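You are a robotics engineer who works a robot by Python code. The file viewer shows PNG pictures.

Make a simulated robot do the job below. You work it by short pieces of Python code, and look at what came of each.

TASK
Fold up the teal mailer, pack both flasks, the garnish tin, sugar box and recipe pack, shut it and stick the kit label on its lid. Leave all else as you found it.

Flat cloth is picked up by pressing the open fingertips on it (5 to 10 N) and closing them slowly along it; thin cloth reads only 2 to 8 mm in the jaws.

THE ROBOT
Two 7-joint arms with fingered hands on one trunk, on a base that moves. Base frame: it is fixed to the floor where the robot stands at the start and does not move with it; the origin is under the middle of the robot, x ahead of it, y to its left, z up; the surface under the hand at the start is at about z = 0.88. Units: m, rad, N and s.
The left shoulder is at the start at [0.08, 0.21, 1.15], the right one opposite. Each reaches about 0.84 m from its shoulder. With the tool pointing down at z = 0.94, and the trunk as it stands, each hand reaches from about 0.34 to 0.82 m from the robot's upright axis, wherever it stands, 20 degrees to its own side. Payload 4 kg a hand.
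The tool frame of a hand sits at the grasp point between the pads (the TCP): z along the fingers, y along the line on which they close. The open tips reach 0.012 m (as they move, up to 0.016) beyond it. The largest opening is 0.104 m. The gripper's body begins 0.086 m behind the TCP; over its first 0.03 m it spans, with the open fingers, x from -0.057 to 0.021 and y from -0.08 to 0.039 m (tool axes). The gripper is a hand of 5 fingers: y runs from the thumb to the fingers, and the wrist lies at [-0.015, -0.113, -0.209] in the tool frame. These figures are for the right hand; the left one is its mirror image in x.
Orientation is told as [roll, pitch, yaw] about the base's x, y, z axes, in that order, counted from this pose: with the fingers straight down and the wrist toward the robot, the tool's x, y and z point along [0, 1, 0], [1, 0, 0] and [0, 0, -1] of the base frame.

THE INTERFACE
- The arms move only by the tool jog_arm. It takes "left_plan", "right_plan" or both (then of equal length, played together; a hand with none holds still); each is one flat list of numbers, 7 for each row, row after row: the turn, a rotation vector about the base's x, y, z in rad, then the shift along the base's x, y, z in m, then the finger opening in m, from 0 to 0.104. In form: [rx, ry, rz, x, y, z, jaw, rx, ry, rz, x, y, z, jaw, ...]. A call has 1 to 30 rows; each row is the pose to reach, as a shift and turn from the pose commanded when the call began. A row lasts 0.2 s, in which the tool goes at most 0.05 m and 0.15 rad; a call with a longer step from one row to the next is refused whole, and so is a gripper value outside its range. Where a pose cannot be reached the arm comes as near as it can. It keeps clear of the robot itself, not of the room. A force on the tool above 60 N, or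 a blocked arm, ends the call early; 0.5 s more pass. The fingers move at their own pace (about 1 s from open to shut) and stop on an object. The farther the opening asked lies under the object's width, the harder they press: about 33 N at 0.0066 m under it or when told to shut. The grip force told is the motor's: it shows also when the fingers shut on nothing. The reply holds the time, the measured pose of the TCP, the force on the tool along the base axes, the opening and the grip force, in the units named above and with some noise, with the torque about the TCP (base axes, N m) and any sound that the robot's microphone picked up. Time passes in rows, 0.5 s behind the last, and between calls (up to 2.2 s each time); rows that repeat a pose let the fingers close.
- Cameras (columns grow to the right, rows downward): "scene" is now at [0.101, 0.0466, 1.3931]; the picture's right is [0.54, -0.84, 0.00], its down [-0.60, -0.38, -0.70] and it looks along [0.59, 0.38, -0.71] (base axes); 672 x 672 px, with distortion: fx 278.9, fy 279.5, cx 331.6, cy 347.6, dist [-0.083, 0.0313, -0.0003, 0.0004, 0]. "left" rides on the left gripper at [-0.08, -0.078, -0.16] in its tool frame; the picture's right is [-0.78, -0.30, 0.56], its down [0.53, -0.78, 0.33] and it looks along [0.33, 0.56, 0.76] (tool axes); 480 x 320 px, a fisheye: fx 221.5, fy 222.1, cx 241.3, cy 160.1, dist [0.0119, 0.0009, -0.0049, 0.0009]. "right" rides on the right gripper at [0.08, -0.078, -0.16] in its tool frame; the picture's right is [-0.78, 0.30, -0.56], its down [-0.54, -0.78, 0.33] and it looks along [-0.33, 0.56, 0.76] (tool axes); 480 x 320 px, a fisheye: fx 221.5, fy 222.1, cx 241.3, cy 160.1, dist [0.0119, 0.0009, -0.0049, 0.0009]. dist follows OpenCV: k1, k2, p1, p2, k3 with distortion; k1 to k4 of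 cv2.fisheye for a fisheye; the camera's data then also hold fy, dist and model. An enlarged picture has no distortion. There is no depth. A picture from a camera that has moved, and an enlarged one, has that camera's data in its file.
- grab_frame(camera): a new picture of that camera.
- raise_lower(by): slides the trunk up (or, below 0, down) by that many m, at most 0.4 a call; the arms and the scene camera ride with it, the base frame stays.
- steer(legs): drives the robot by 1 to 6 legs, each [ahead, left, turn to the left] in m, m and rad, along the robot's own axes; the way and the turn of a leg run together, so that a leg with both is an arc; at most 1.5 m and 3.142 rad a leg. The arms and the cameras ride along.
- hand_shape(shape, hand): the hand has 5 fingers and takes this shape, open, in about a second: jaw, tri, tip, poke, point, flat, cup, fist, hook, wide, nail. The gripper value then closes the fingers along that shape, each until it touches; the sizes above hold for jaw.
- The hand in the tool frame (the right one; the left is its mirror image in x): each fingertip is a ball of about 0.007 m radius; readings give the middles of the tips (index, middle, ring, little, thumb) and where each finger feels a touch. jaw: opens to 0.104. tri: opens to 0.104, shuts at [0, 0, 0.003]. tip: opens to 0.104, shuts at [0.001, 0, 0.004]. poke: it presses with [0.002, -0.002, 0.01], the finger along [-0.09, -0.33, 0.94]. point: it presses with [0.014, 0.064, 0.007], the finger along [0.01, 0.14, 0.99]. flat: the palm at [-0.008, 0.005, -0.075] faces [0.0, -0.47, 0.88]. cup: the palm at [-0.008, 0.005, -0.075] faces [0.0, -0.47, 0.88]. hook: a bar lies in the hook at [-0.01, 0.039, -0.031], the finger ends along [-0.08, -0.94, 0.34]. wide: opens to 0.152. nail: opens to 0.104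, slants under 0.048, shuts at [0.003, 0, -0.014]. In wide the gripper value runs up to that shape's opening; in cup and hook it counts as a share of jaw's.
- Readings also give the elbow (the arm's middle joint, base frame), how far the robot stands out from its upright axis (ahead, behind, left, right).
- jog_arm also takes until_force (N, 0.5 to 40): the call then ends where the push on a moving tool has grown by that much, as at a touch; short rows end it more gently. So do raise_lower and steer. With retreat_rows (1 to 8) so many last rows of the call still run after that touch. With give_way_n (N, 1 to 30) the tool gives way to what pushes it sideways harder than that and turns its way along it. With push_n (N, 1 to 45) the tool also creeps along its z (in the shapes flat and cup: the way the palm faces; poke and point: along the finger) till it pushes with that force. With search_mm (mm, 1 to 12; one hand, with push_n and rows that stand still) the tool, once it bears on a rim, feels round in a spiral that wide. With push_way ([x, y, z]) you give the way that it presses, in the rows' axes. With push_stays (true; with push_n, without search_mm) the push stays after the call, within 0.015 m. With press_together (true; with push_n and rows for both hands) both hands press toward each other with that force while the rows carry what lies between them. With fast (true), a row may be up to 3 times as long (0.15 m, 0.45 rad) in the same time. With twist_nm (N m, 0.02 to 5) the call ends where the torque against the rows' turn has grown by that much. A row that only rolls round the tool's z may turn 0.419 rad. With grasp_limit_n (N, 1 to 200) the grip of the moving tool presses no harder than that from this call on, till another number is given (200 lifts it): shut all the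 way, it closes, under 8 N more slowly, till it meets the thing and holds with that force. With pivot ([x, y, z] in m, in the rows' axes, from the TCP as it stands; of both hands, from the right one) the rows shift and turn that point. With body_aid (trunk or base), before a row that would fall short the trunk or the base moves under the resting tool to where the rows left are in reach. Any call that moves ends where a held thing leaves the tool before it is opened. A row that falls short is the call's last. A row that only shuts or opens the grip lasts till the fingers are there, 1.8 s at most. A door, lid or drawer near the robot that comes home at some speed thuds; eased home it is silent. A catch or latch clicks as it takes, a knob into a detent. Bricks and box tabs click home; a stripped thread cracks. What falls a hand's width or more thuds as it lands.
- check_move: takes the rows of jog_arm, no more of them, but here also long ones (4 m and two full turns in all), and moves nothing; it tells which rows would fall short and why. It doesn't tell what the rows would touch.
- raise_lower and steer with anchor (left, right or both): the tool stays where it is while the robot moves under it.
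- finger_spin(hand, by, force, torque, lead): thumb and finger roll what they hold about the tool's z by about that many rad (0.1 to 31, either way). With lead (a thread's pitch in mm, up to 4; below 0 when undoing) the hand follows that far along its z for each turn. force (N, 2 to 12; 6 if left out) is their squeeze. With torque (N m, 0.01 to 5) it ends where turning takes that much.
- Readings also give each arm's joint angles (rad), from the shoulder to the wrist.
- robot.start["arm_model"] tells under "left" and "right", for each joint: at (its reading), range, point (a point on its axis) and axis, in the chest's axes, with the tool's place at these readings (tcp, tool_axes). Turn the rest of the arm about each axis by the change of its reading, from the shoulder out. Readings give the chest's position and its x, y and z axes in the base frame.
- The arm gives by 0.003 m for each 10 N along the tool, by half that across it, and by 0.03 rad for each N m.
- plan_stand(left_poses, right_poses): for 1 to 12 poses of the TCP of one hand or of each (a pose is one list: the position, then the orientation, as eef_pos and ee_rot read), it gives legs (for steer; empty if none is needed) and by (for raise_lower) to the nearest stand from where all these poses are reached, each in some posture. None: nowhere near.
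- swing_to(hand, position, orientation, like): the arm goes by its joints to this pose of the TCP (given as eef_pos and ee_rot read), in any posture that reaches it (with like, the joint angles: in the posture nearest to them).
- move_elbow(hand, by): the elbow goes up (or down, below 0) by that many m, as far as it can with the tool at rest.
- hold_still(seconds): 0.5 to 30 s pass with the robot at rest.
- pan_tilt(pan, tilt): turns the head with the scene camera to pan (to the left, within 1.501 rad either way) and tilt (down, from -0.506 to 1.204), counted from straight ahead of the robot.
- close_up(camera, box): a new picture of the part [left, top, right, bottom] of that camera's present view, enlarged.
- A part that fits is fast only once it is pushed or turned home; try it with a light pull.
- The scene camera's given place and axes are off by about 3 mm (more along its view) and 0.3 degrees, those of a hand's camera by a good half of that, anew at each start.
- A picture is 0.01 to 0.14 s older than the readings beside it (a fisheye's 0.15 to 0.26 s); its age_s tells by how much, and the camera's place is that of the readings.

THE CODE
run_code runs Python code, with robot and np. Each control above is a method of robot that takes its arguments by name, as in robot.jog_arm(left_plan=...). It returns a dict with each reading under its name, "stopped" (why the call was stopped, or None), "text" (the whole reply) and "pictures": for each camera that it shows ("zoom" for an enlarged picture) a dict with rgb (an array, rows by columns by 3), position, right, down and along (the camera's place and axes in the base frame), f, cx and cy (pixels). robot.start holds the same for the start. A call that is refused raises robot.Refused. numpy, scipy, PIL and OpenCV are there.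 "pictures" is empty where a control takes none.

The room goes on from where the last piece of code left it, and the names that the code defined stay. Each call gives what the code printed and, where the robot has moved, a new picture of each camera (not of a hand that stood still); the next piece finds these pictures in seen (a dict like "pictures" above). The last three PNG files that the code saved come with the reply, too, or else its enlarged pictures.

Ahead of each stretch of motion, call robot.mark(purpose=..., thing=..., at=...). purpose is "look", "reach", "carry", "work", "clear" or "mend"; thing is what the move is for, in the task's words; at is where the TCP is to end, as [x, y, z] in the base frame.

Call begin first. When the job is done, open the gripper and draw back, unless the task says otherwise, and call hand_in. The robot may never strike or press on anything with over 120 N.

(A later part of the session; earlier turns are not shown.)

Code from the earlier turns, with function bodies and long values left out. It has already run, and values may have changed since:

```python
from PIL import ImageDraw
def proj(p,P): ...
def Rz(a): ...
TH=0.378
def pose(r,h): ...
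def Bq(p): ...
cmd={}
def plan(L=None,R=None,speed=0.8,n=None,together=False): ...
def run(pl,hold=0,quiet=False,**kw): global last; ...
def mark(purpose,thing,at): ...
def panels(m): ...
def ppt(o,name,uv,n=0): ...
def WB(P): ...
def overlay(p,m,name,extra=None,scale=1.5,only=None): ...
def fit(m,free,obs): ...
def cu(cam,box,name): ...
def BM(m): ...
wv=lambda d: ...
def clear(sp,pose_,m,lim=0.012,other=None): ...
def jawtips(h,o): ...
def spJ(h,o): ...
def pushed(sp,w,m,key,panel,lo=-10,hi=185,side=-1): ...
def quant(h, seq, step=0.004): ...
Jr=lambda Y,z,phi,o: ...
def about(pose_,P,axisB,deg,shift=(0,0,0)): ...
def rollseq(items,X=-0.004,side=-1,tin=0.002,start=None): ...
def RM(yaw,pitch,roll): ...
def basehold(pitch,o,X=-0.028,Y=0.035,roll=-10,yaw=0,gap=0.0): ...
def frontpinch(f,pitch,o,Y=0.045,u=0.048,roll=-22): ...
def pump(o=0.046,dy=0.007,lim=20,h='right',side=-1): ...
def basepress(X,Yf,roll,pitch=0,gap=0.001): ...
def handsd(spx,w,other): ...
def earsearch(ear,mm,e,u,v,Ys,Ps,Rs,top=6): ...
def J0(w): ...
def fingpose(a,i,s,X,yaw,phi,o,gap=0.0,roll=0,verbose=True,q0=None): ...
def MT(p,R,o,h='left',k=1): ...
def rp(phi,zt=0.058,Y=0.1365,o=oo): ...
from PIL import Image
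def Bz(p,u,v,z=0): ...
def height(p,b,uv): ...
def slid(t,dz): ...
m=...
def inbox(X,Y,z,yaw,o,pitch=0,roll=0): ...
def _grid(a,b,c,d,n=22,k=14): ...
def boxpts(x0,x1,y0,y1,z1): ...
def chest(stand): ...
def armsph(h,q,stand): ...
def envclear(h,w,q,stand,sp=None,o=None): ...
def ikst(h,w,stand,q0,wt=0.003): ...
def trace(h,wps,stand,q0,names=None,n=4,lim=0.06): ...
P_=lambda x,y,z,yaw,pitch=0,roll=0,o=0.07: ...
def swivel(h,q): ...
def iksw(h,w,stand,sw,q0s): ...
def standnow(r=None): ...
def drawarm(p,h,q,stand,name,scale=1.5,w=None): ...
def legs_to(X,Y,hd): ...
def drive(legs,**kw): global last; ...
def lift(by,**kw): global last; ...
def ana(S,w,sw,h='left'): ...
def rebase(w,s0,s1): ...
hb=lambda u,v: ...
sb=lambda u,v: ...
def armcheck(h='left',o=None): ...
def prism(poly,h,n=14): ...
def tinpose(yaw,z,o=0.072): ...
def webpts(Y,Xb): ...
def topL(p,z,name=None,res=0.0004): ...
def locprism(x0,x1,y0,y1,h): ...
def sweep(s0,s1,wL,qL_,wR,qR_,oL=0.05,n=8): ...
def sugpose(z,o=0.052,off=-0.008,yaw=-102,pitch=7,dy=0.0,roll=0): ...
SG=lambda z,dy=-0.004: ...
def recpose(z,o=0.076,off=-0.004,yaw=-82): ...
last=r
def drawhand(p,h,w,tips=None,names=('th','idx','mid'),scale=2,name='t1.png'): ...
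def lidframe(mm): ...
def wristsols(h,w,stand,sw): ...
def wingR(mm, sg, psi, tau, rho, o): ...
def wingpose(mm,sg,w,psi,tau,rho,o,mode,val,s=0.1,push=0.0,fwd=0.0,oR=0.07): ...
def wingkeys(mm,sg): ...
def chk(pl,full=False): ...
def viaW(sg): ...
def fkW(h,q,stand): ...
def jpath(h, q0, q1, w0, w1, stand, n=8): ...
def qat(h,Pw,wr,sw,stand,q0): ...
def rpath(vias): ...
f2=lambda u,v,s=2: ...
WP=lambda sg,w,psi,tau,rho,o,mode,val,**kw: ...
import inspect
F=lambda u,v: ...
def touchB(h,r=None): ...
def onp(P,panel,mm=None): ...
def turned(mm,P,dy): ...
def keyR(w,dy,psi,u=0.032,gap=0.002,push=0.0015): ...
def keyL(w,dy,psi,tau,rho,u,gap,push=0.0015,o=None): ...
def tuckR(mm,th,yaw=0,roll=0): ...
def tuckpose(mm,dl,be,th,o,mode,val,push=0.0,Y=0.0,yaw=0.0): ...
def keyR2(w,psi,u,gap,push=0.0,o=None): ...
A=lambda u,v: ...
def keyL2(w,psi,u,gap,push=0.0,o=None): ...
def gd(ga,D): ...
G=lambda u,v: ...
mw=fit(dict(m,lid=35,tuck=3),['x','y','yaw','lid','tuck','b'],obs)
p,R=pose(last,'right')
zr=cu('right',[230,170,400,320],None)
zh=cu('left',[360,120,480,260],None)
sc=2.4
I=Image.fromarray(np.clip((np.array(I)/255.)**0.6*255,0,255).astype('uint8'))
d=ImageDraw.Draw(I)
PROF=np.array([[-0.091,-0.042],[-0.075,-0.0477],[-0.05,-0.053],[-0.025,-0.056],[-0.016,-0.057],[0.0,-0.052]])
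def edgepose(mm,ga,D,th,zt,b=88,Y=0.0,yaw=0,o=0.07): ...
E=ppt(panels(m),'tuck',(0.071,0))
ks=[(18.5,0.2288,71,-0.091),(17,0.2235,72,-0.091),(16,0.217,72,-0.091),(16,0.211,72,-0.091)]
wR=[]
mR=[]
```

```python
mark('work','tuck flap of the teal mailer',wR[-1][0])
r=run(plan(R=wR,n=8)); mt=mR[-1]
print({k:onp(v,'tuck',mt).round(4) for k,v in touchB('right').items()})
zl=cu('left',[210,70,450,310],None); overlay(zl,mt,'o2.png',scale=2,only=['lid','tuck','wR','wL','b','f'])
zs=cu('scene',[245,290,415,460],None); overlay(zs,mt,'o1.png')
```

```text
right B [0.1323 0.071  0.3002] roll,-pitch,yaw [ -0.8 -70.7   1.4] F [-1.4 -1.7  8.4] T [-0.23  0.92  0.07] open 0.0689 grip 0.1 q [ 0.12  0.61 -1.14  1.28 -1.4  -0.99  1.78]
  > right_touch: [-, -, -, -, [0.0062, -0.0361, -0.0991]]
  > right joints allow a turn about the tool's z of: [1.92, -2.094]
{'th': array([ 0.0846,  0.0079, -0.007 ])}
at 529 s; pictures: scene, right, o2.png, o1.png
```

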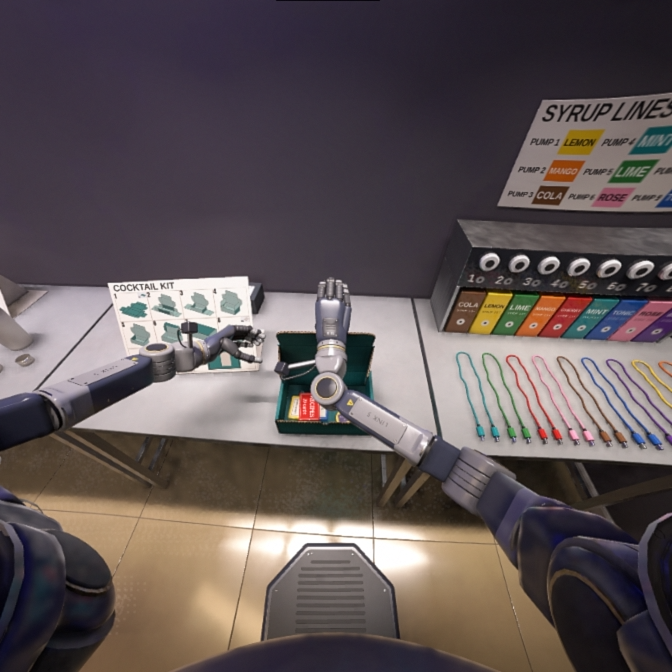

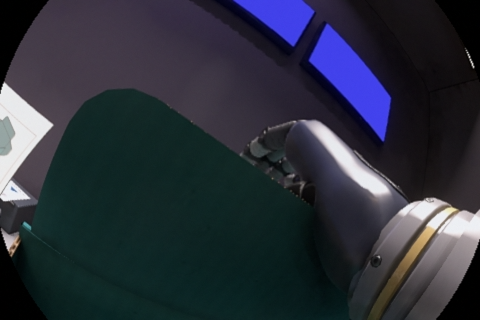

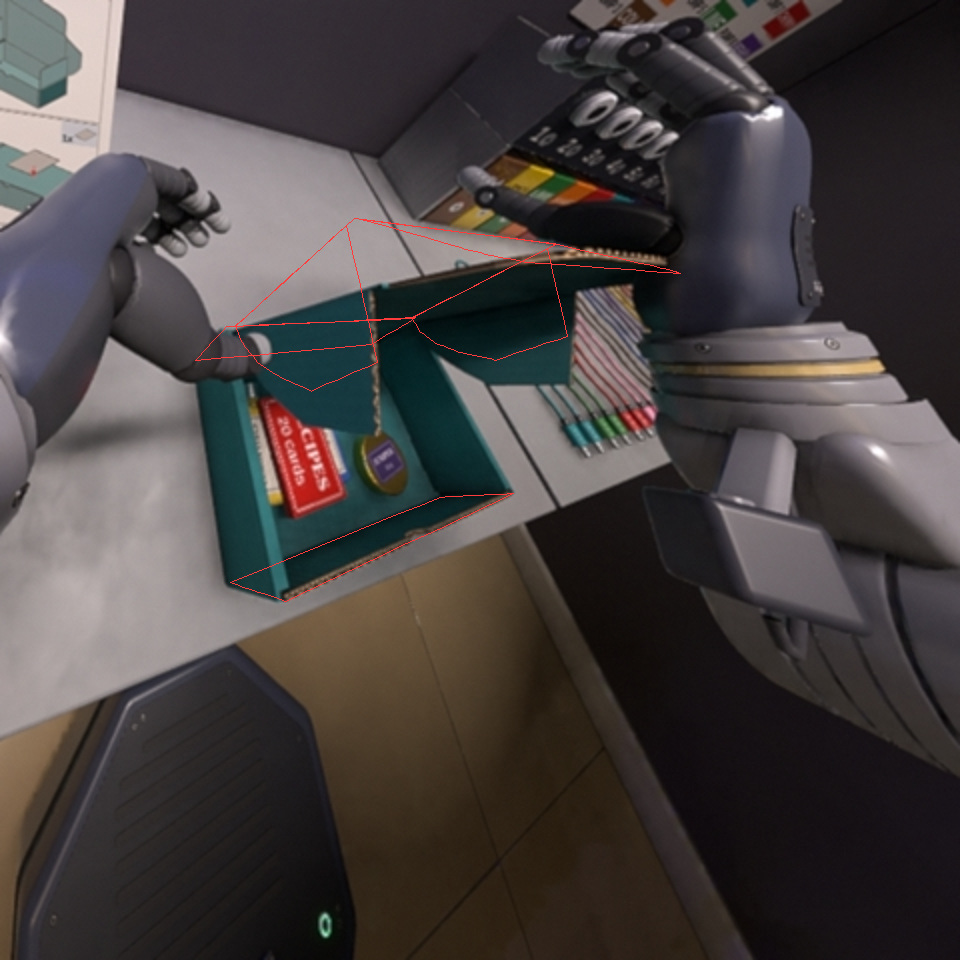

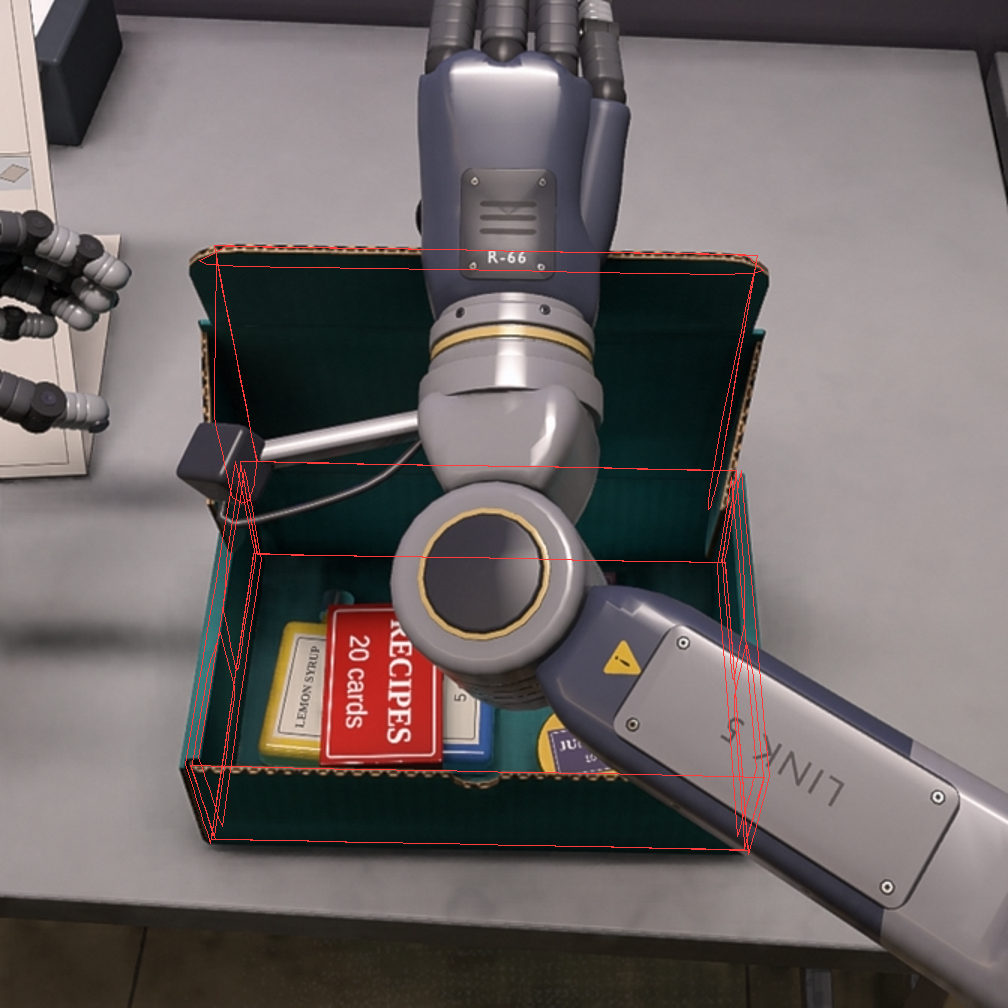

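```python
zz=cu('left',[280,100,400,220],None); Image.fromarray(np.clip((np.array(Image.fromarray(zz['rgb']).resize((960,960),Image.BICUBIC))/255.)**0.7*255,0,255).astype('uint8')).save('z1.png')
obs=[(zs,'lid',1,F(199,321)),(zs,'lid',2,F(765,331)),(zs,'f',2,F(189,769)),(zs,'tuck',3,F(224,247)),(zs,'tuck',4,F(733,255)),(zl,'wL',5,G(377,433)),(zl,'wL',6,G(371,291)),(zl,'wR',5,G(571,385)),(zl,'f',2,G(286,600)),(zl,'f',1,G(512,494))]
mw=fit(dict(m,lid=15,tuck=5),['x','y','yaw','lid','tuck','b'],obs)
overlay(zz,mw,'o2.png',scale=2,only=['lid','tuck','wR','wL','b','f'])
p,R=pose(last,'right'); E=ppt(panels(mw),'tuck',(0.071,0)); print('edge in tool',R.T@(WB(E)-p))
H=panels(mw)['lid'][0][:3,3]; print(np.degrees(np.arctan2(H[0]-E[0],E[2]-H[2])).round(1),np.linalg.norm(E-H).round(4))
```

```text
{'x': 0.0068, 'y': 0.068, 'yaw': 0.8837, 'lid': 14.9627, 'tuck': 4.0275, 'b': 89.5705} res [ 1.9  0.1 -1.6 -0.1  0.7 -1.3  1.5 -0.  -1.7  0.2  0.1  1.8 -0.3 -0.9 -0.1 -0.3 -0.5  1.3  0.7  0.4]
edge in tool [-0.0014 -0.0331 -0.1009]
15.8 0.2289
at 529 s; pictures: z1.png, o2.png
```

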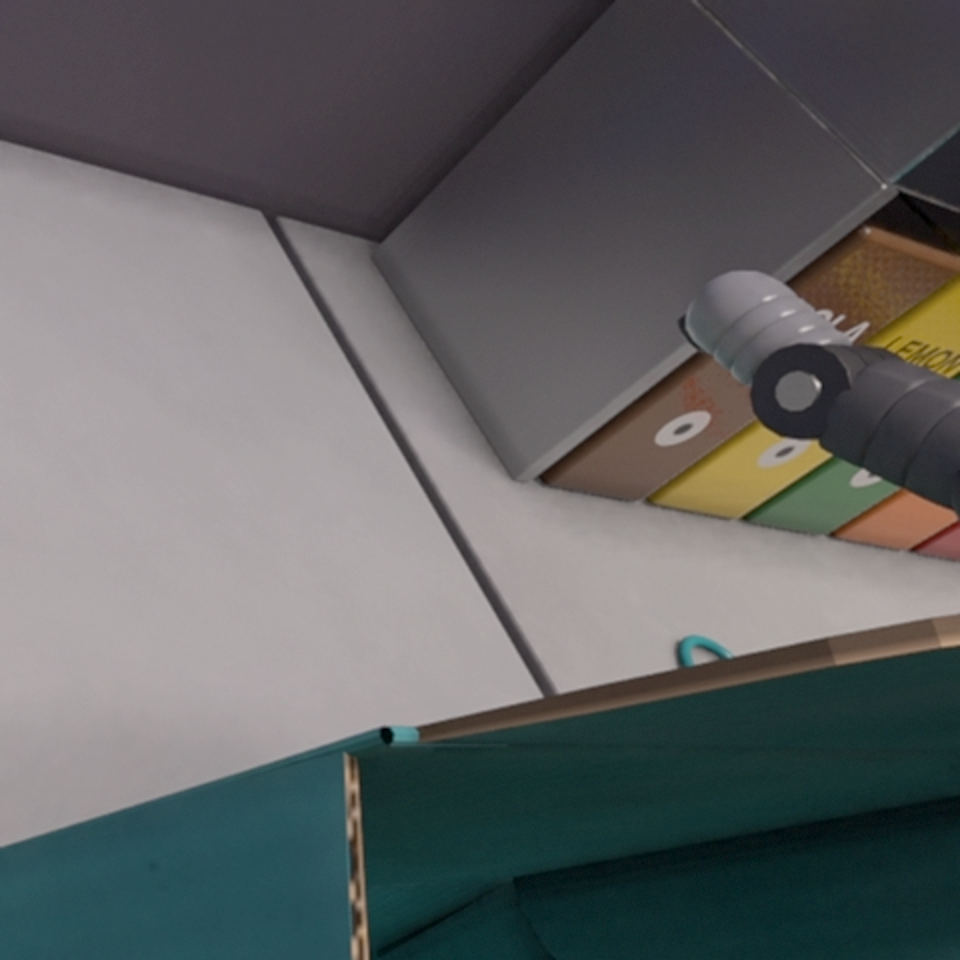

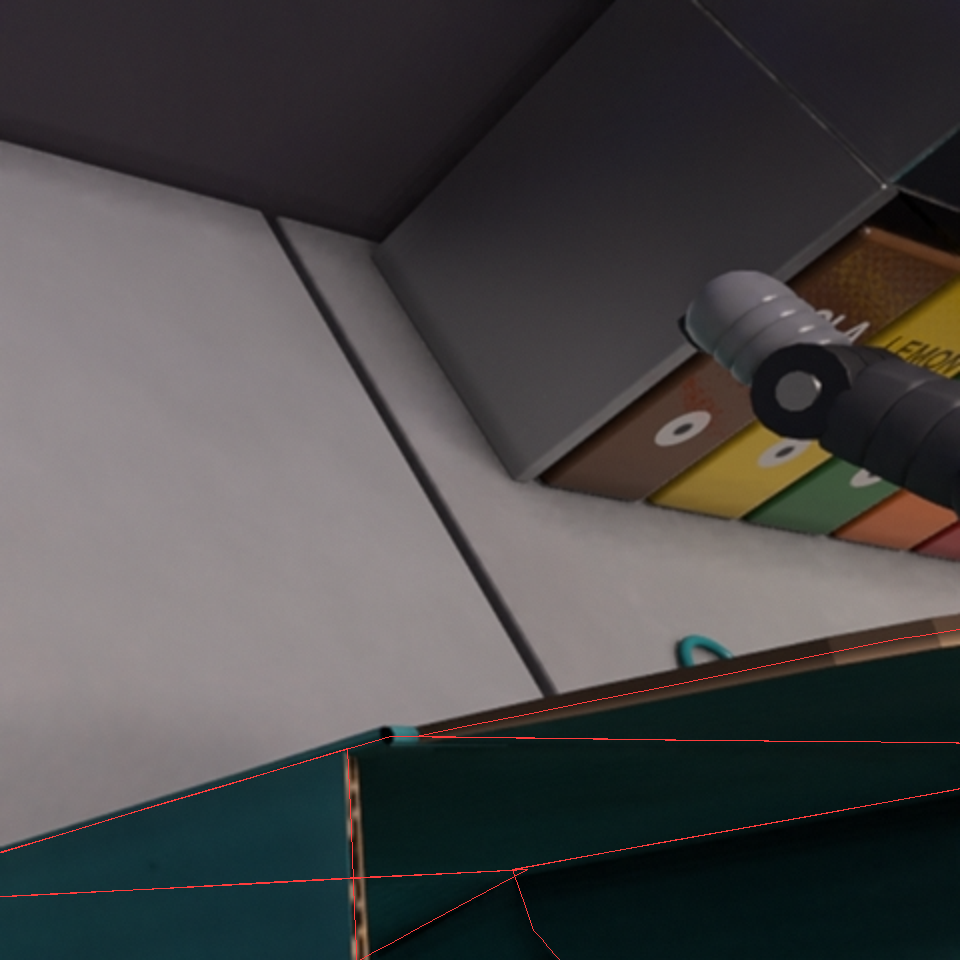

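```python
m.update(mw)
p0,R0r=cmd['right']; w1=(p0+wv([0.001,0,-0.0175]),R0r,0.07)
mark('work','tuck flap of the teal mailer',w1[0])
r=run(plan(R=[w1],n=5)); mt=dict(m,lid=4,tuck=50,b=86)
zl=cu('left',[210,70,450,310],None); overlay(zl,mt,'o2.png',scale=2,only=['lid','tuck','wR','wL','b','f'])
zs=cu('scene',[245,290,415,460],None); overlay(zs,mt,'o1.png')
```

```text
right B [0.1328 0.0705 0.2848] roll,-pitch,yaw [ -1.4 -69.6   1.9] F [-2.7 -0.5 12.5] T [-0.36  1.18 -0.22] open 0.0676 grip 0.0 q [ 0.11  0.61 -1.14  1.24 -1.4  -1.    1.81]
  > right_touch: [-, -, -, -, [0.0059, -0.0383, -0.0972]]
  > right joints allow a turn about the tool's z of: [1.92, -2.094]
at 530 s; pictures: scene, right, o2.png, o1.png
```

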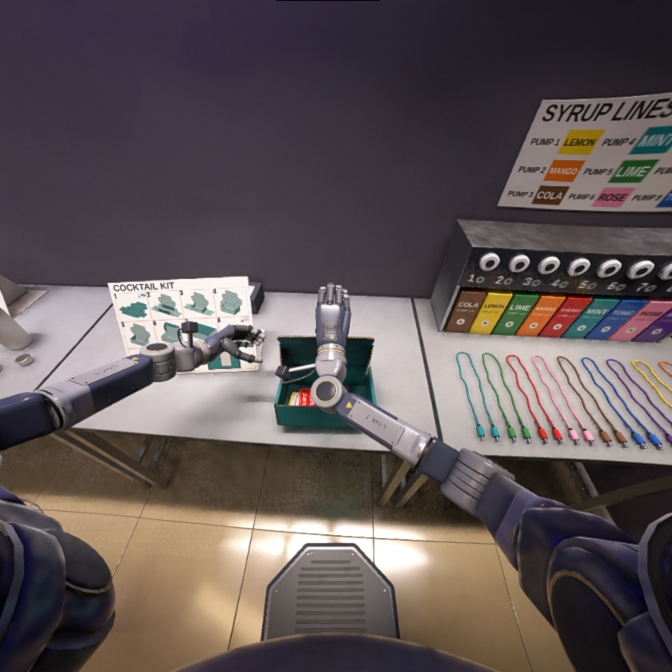

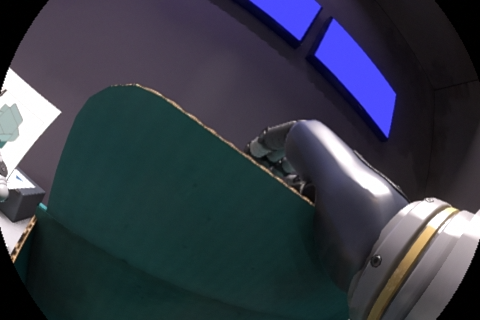

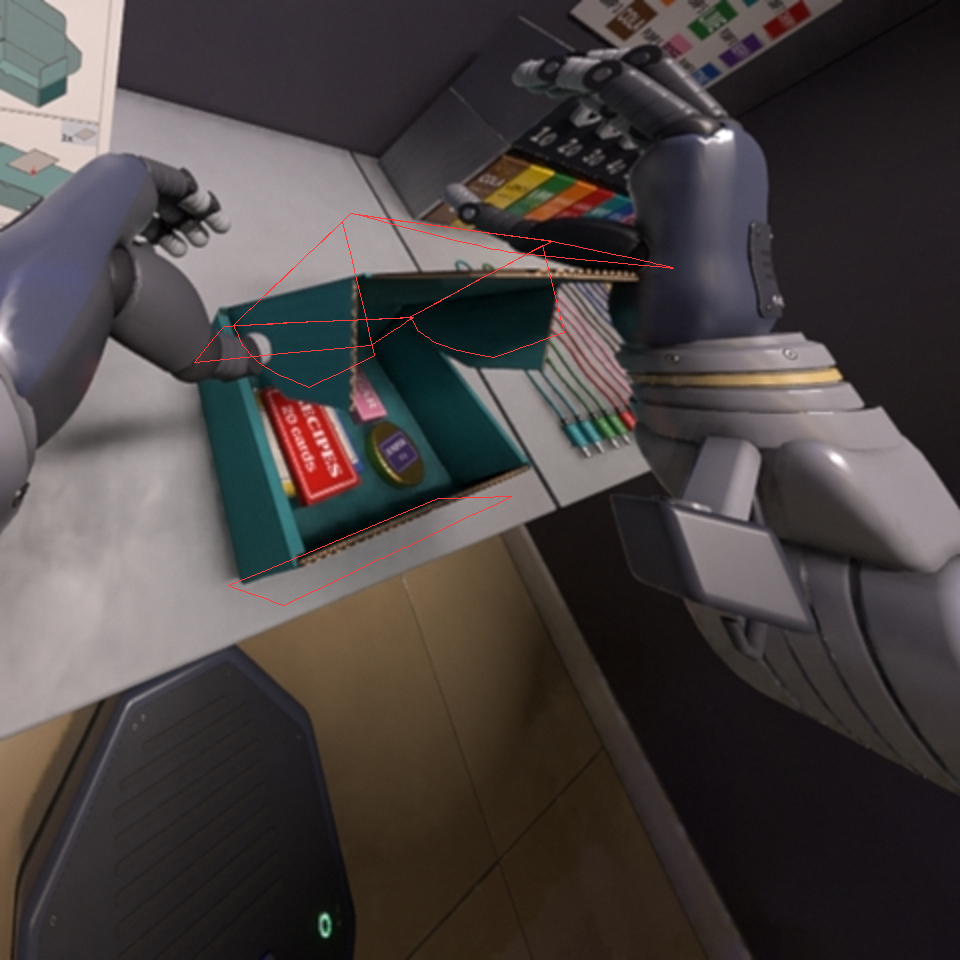

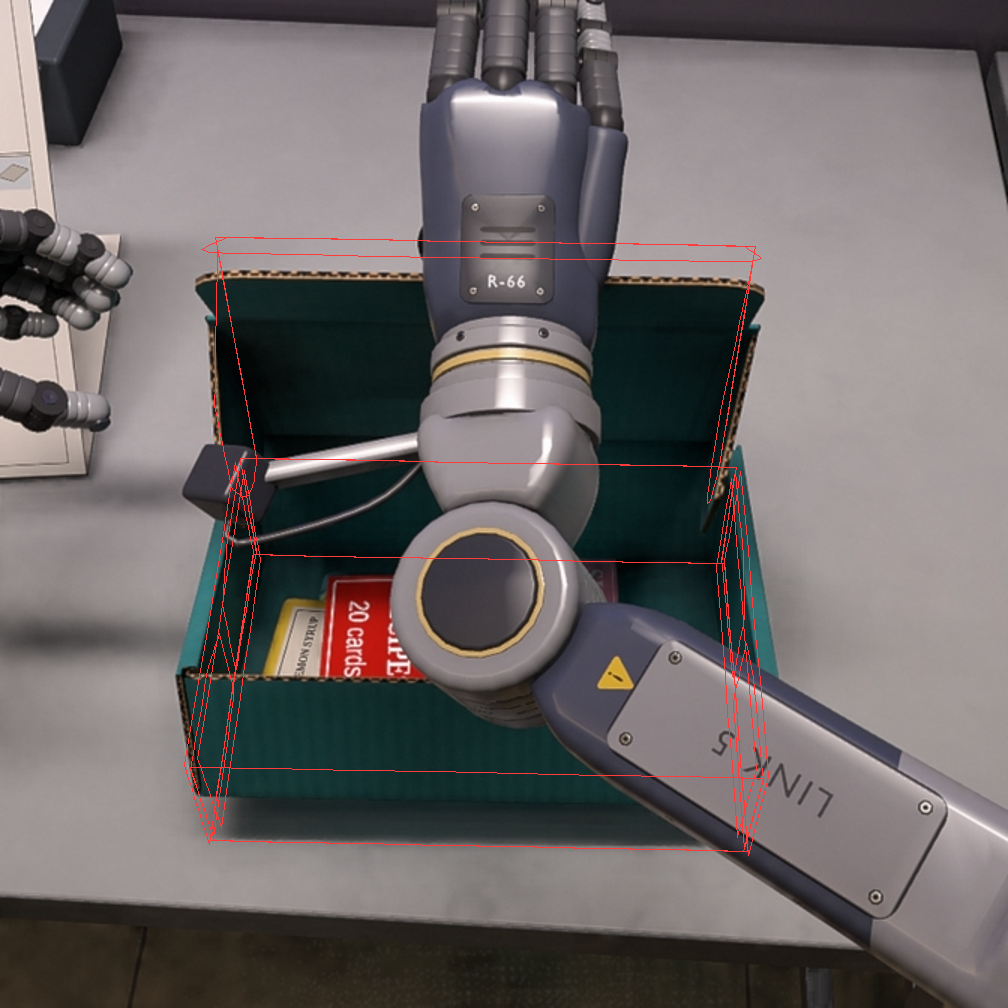

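```python
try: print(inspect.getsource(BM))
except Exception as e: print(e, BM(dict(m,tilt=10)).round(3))
obs=[(zs,'lid',1,F(205,316)),(zs,'lid',2,F(760,326)),(zs,'f',2,F(182,674)),(zs,'f',3,F(200,793)),(zs,'tuck',3,F(228,273)),(zs,'tuck',4,F(728,282)),(zl,'wL',5,G(353,412)),(zl,'wL',6,G(356,277)),(zl,'wR',5,G(544,368)),(zl,'f',2,G(300,565)),(zl,'f',1,G(529,467)),(zl,'f',3,G(243,582)),(zl,'b',1,G(220,309))]
mw=fit(dict(m,lid=30,tuck=12,tilt=8,z=0.015),['x','y','z','tilt','yaw','lid','tuck','b'],obs)
overlay(zl,mw,'o2.png',scale=2,only=['lid','tuck','wR','wL','b','f','base']); overlay(zs,mw,'o1.png')
o=panels(mw); print([ppt(o,'base',i).round(4) for i in range(4)])
p,R=pose(last,'right'); E=ppt(o,'tuck',(0.071,0)); print('edge in tool',R.T@(WB(E)-p),E)
H=o['lid'][0][:3,3]; print(H,np.degrees(np.arctan2(H[0]-E[0],E[2]-H[2])).round(1),np.linalg.norm(E-H).round(4))
```

```text
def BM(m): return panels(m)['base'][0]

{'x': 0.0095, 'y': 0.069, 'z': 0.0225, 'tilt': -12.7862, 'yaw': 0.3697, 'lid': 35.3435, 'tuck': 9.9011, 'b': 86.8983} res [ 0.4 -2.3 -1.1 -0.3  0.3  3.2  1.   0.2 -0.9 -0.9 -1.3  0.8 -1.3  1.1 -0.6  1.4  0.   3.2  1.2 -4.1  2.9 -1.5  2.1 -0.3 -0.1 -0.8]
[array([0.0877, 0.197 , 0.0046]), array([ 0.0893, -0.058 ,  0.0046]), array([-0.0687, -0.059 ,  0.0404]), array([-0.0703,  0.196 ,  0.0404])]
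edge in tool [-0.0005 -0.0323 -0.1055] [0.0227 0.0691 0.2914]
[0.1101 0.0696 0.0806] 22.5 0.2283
at 530 s; pictures: o2.png, o1.png
```

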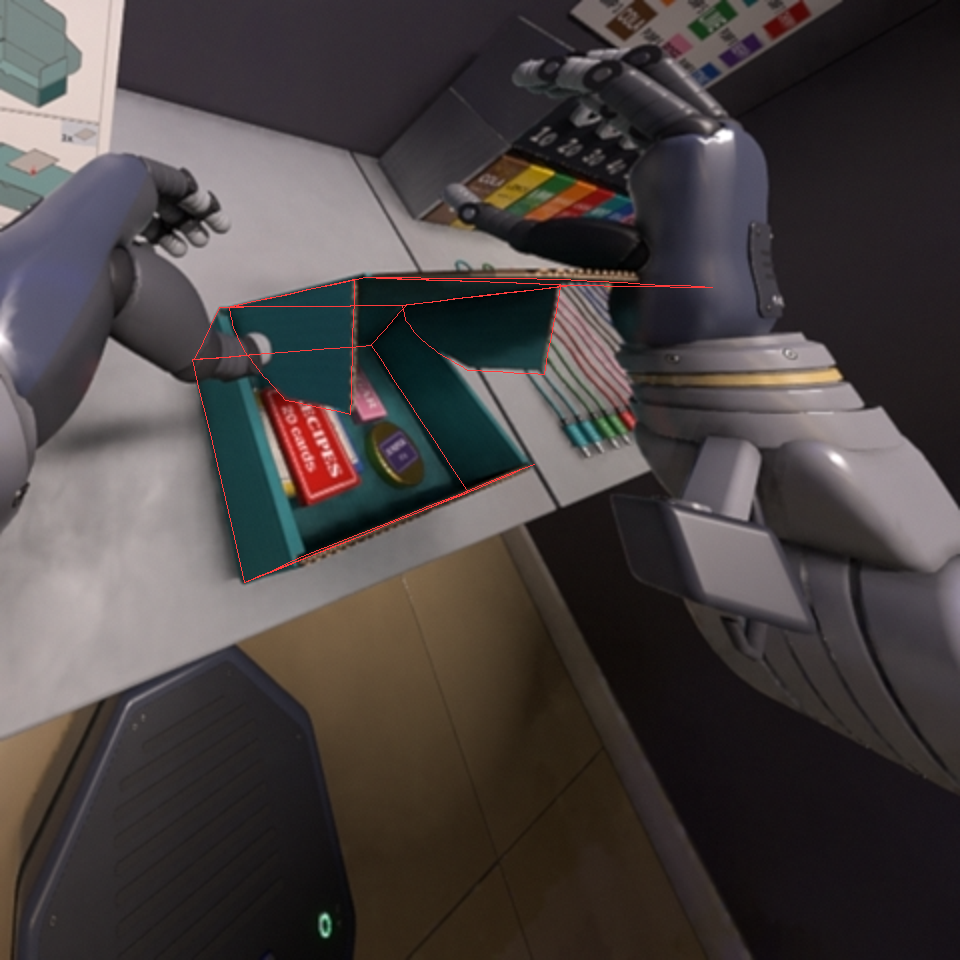

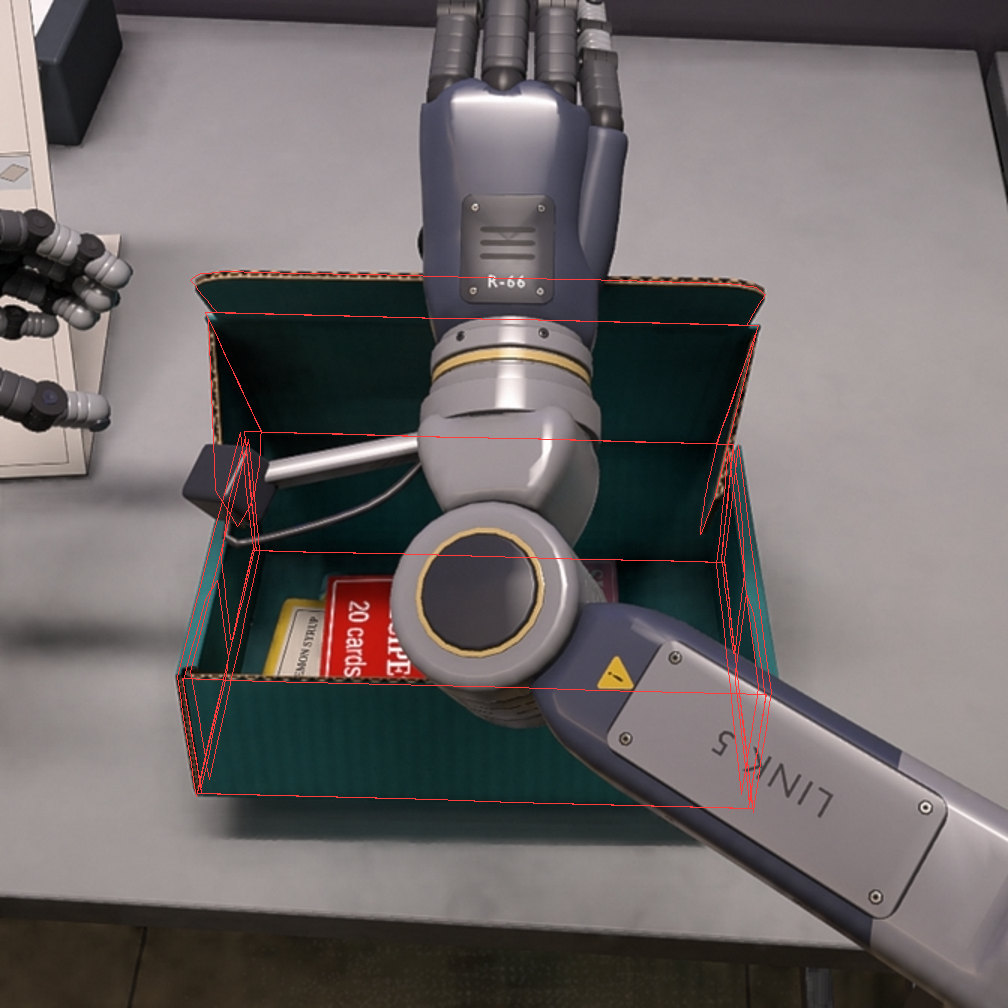

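```python
p0,R0r=cmd['right']; w1=(p0+wv([-0.008,0,0.021]),R0r,0.07)
mark('mend','teal mailer',w1[0])
r=run(plan(R=[w1],n=7)); mt=dict(m,lid=19,tuck=3,b=89)
zl=cu('left',[210,70,450,310],None); overlay(zl,mt,'o2.png',scale=2,only=['lid','tuck','wR','wL','b','f'])
zs=cu('scene',[245,290,415,460],None); overlay(zs,mt,'o1.png')
```

```text
right B [0.1274 0.0711 0.3006] roll,-pitch,yaw [  0.1 -71.9   0.6] F [ 0.2 -0.1  0.1] T [-0.01  0.04  0.  ] open 0.0685 grip 0.0 q [ 0.14  0.61 -1.17  1.29 -1.42 -1.02  1.81]
  > right_touch: [-, -, -, -, [0.0054, -0.036, -0.0986]]
  > right joints allow a turn about the tool's z of: [1.92, -2.094]
at 533 s; pictures: scene, right, o2.png, o1.png
```

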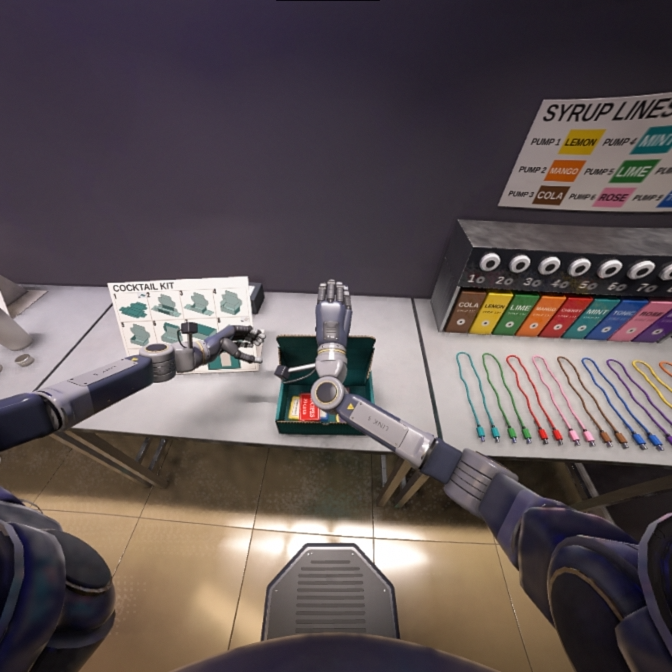

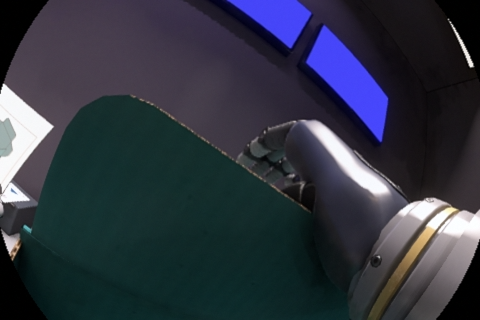

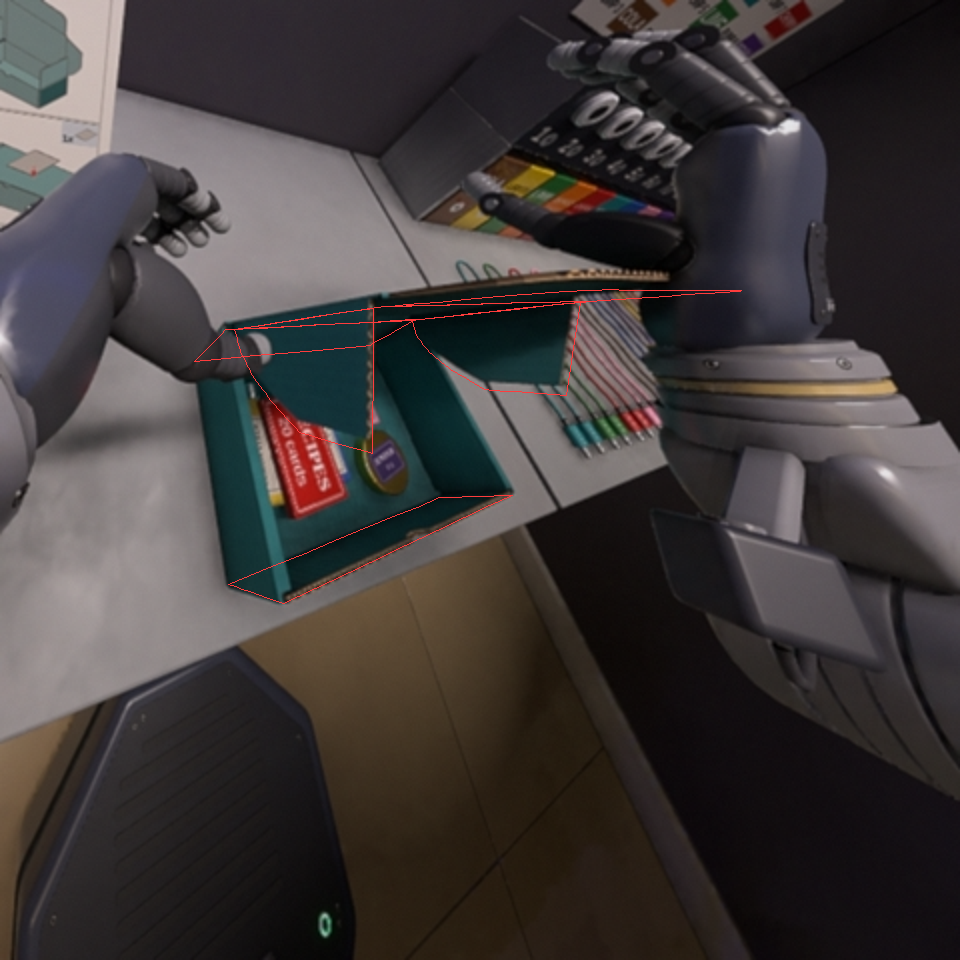

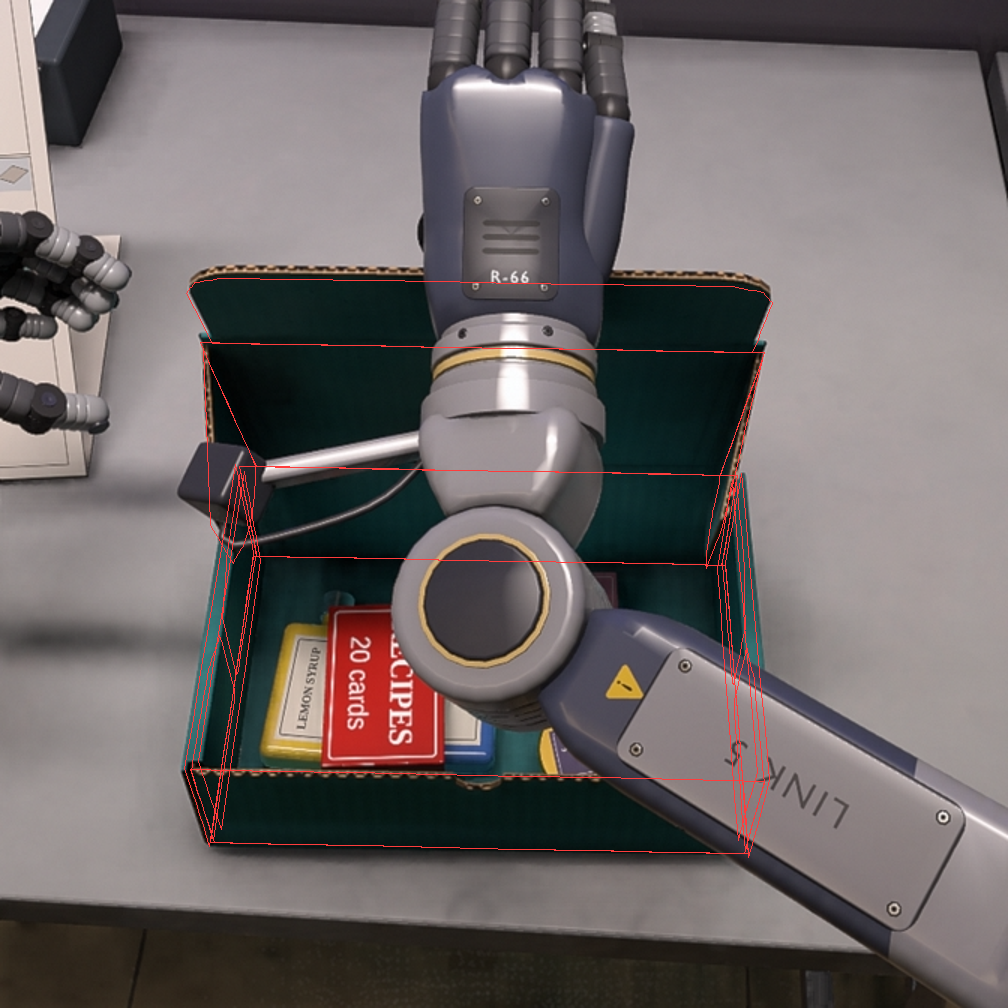

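```python
obs=[(zs,'lid',1,F(199,335)),(zs,'lid',2,F(766,343)),(zs,'f',2,F(189,770)),(zs,'tuck',3,F(224,267)),(zs,'tuck',4,F(733,276)),(zl,'wL',5,G(368,441)),(zl,'wL',6,G(371,300)),(zl,'wR',5,G(562,388)),(zl,'f',2,G(286,600)),(zl,'f',1,G(512,494)),(zl,'b',1,G(226,326))]
mw=fit(dict(m,lid=19,tuck=2,b=87),['x','y','yaw','lid','tuck','b','wL','wR'],obs); m.update(mw)
PROF=np.array([[-0.102,-0.034],[-0.091,-0.040],[-0.075,-0.0477],[-0.05,-0.053],[-0.025,-0.056],[-0.016,-0.057],[0.0,-0.052]])
def edge2(mm,dl,th,zt,b=88,Y=0.0,be=2,o=0.07,lift=0.0):
    mm=dict(mm,b=b,lid=dl+90-b,tuck=be); M=panels(mm)['tuck'][0]; R=tuckR(mm,th,0); RBm=Rz(-TH)@R
    P=M[:3,3]+BM(mm)[:3,1]*Y+M[:3,0]*0.071-M[:3,2]*0.0015+[0,0,lift]
    pt=np.array([0.0,np.interp(zt,PROF[:,0],PROF[:,1]),zt])
    return (WB(P-RBm@pt),R,o),mm
def face2(mm,dl,be,th,o,u,b=88,Y=0.03,gap=0.0):
    mm=dict(mm,b=b,lid=dl+90-b,tuck=be); M=panels(mm)['tuck'][0]; R=tuckR(mm,th,0); RBm=Rz(-TH)@R
    P=M[:3,3]+BM(mm)[:3,1]*Y+M[:3,0]*u-M[:3,2]*(0.0095+gap)
    return (WB(P-RBm@jawtips('right',o)[4]),R,o),mm
K=[edge2(m,17,70,-0.07,b=86,Y=0.01,lift=0.004),edge2(m,17,68,-0.035,b=86,Y=0.025,lift=0.003),edge2(m,23,65,-0.017,Y=0.03),edge2(m,39,56,-0.014,Y=0.03),face2(m,55,2,37,0.078,0.056),face2(m,72,2,18,0.095,0.054),face2(m,87,1,3,0.104,0.053,b=87)]
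print(Bq(cmd['right'][0]))
for wp,mm in K:
    T=Bq(wp[0]+jawtips('right',wp[2])@wp[1].T)
    print(round(mm['lid']),Bq(wp[0]).round(4),clear(spJ('right',wp[2]),wp[:2],mm,other=(spJ('left',0.064),cmd['left'])),onp(T[0],'lid',mm).round(3),onp(T[4],'tuck',mm).round(3))
wR=[k[0] for k in K]; pl=plan(R=wR,speed=0.6); print(len(pl['right']))
for w in pl['right']:
    print(Bq(w[0]).round(3),pushed(spJ('right',w[2]),w[:2],dict(m,b=88,tuck=2),'lid','tuck',hi=100)[0],'|',clear(spJ('right',w[2]),w[:2],dict(m,lid=92,b=88,tuck=0),lim=0.02,other=(spJ('left',0.064),cmd['left'])))
trace('right',wR,standnow(),last['right_joint angles'])
```

```text
{'x': 0.0073, 'y': 0.0681, 'yaw': 0.9302, 'lid': 20.8546, 'tuck': 3.0243, 'b': 86.7282, 'wL': 93.9634, 'wR': 105.4038} res [ 1.6 -0.6 -1.5  0.4  1.  -0.8  1.   0.3 -0.7 -0.2  0.5  1.2 -0.7 -0.3 -0.1  0.2 -1.2  1.3 -0.2  0.2 -0.7 -0. ]
[0.1265 0.0696 0.3013]
21 [0.1082 0.0797 0.3264] tuck:thenar 0 [ 0.261  0.016 -0.113] [ 0.034  0.01  -0.063]
21 [0.0785 0.0943 0.3412] tuck:th 8 [ 0.283  0.031 -0.091] [ 0.058  0.025 -0.038]
25 [0.0396 0.0986 0.3367] tuck:th 7 [ 0.28   0.036 -0.086] [ 0.065  0.03  -0.025]
41 [-0.0112  0.0978  0.2982] tuck:th 5 [ 0.241  0.036 -0.098] [ 0.059  0.03  -0.019]
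57 [-0.0445  0.0973  0.2411] tuck:thT -0 [ 0.185  0.036 -0.096] [ 0.056  0.03  -0.01 ]
74 [-0.0568  0.0971  0.1739] tuck:thT -1 [ 0.123  0.036 -0.071] [ 0.054  0.03  -0.009]
90 [-0.0587  0.097   0.1066] lid:midT 9 tuck:thT -1 [ 0.093  0.036 -0.02 ] [ 0.053  0.03  -0.009]
20
[0.122 0.072 0.31 ] 54 wrist(0.117,-0.012) | 
[0.113 0.077 0.322] 19 thenar(0.083,0.007) | 
[0.098 0.085 0.334] 15 th(0.079,0.016) | 
[0.075 0.096 0.341] 16 th(0.077,0.026) | 
[0.046 0.098 0.338] 21 th(0.077,0.030) | 
[0.021 0.099 0.328] 27 th(0.073,0.031) | 
[-0.002  0.098  0.308] 36 th(0.076,0.030) | 
[-0.017  0.098  0.291] 41 th(0.074,0.030) | 
[-0.027  0.098  0.277] 46 th(0.065,0.030) | 
[-0.036  0.097  0.263] 50 thT(0.057,0.030) | 
[-0.042  0.097  0.249] 55 thT(0.057,0.030) | 
[-0.047  0.097  0.233] 59 thT(0.056,0.030) | 
[-0.051  0.097  0.217] 63 thT(0.055,0.030) | 
[-0.054  0.097  0.2  ] 67 thT(0.055,0.030) | 
[-0.056  0.097  0.182] 72 thT(0.054,0.030) | 
[-0.057  0.097  0.163] 76 thT(0.053,0.030) | 
[-0.058  0.097  0.144] 80 thT(0.052,0.030) | 
[-0.058  0.097  0.127] 84 thT(0.052,0.030) | 
[-0.059  0.097  0.115] 87 thT(0.052,0.030) | tuck:thT 16
[-0.059  0.097  0.107] 88 thT(0.052,0.030) | lid:midT 14 tuck:thT 10
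0 True [ 0.11  0.6  -1.15  1.4  -1.32 -1.03  1.64] elb [-0.27 -0.2   0.25] d 0.43 {'boxH': 3}
1 True [ 0.07  0.58 -1.13  1.51 -1.24 -1.09  1.5 ] elb [-0.27 -0.19  0.24] d 0.41 {'boxH': 10}
2 True [ 0.05  0.5  -1.15  1.63 -1.22 -1.16  1.39] elb [-0.29 -0.19  0.23] d 0.38 {'boxH': -7}
3 True [ 0.05  0.36 -1.19  1.74 -1.17 -1.24  1.27] elb [-0.33 -0.19  0.21] d 0.36 {'boxH': 24}
4 True [-0.02  0.34 -1.12  1.81 -0.86 -1.39  1.12] elb [-0.33 -0.18  0.21] d 0.34 {'boxH': 28}
5 True [-0.06  0.38 -1.01  1.73 -0.52 -1.47  1.05] elb [-0.32 -0.18  0.22] d 0.36 {'boxH': 46}
6 True [-0.07  0.42 -0.93  1.56 -0.25 -1.45  1.02] elb [-0.31 -0.17  0.22] d 0.40 {'boxH': 37}
at 533 s; pictures: none, as the robot has not moved
```

```python
seq=quant('right',pl['right']); seq[-1]=wR[-1]
mark('work','lid of the teal mailer',wR[-1][0])
r=run({'right':seq},hold=1); mt=K[-1][1]
print({k:onp(v,'tuck',mt).round(4) for k,v in touchB('right').items()},last['right_fingertips'])
zl=cu('left',[210,90,430,310],None); overlay(zl,mt,'o2.png',scale=2,only=['lid','tuck','b','f'])
zs=cu('scene',[245,300,415,470],None); overlay(zs,mt,'o1.png',only=['lid','tuck','b','f','sL','sR'])
```

```text
right B [-0.0572  0.0969  0.1075] roll,-pitch,yaw [-0.1 -2.7  0.8] F [-0.4  0.1  1.7] T [ 0.02  0.08 -0.03] open 0.0915 grip 0.0 q [-0.08  0.42 -0.9   1.57 -0.26 -1.45  1.  ]
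  > right_touch: [-, -, -, -, [0.0051, -0.0605, 0.009]]
  > right joints allow a turn about the tool's z of: [2.443, -3.84]
{'th': array([ 0.0516,  0.0351, -0.0037])} [[0.0055, 0.0579, 0.002], [-0.011, 0.0593, 0.0037], [-0.0284, 0.0596, 0.0006], [-0.0428, 0.0573, -0.0195], [0.0013, -0.0557, 0.0018]]
at 539 s; pictures: scene, right, o2.png, o1.png
```

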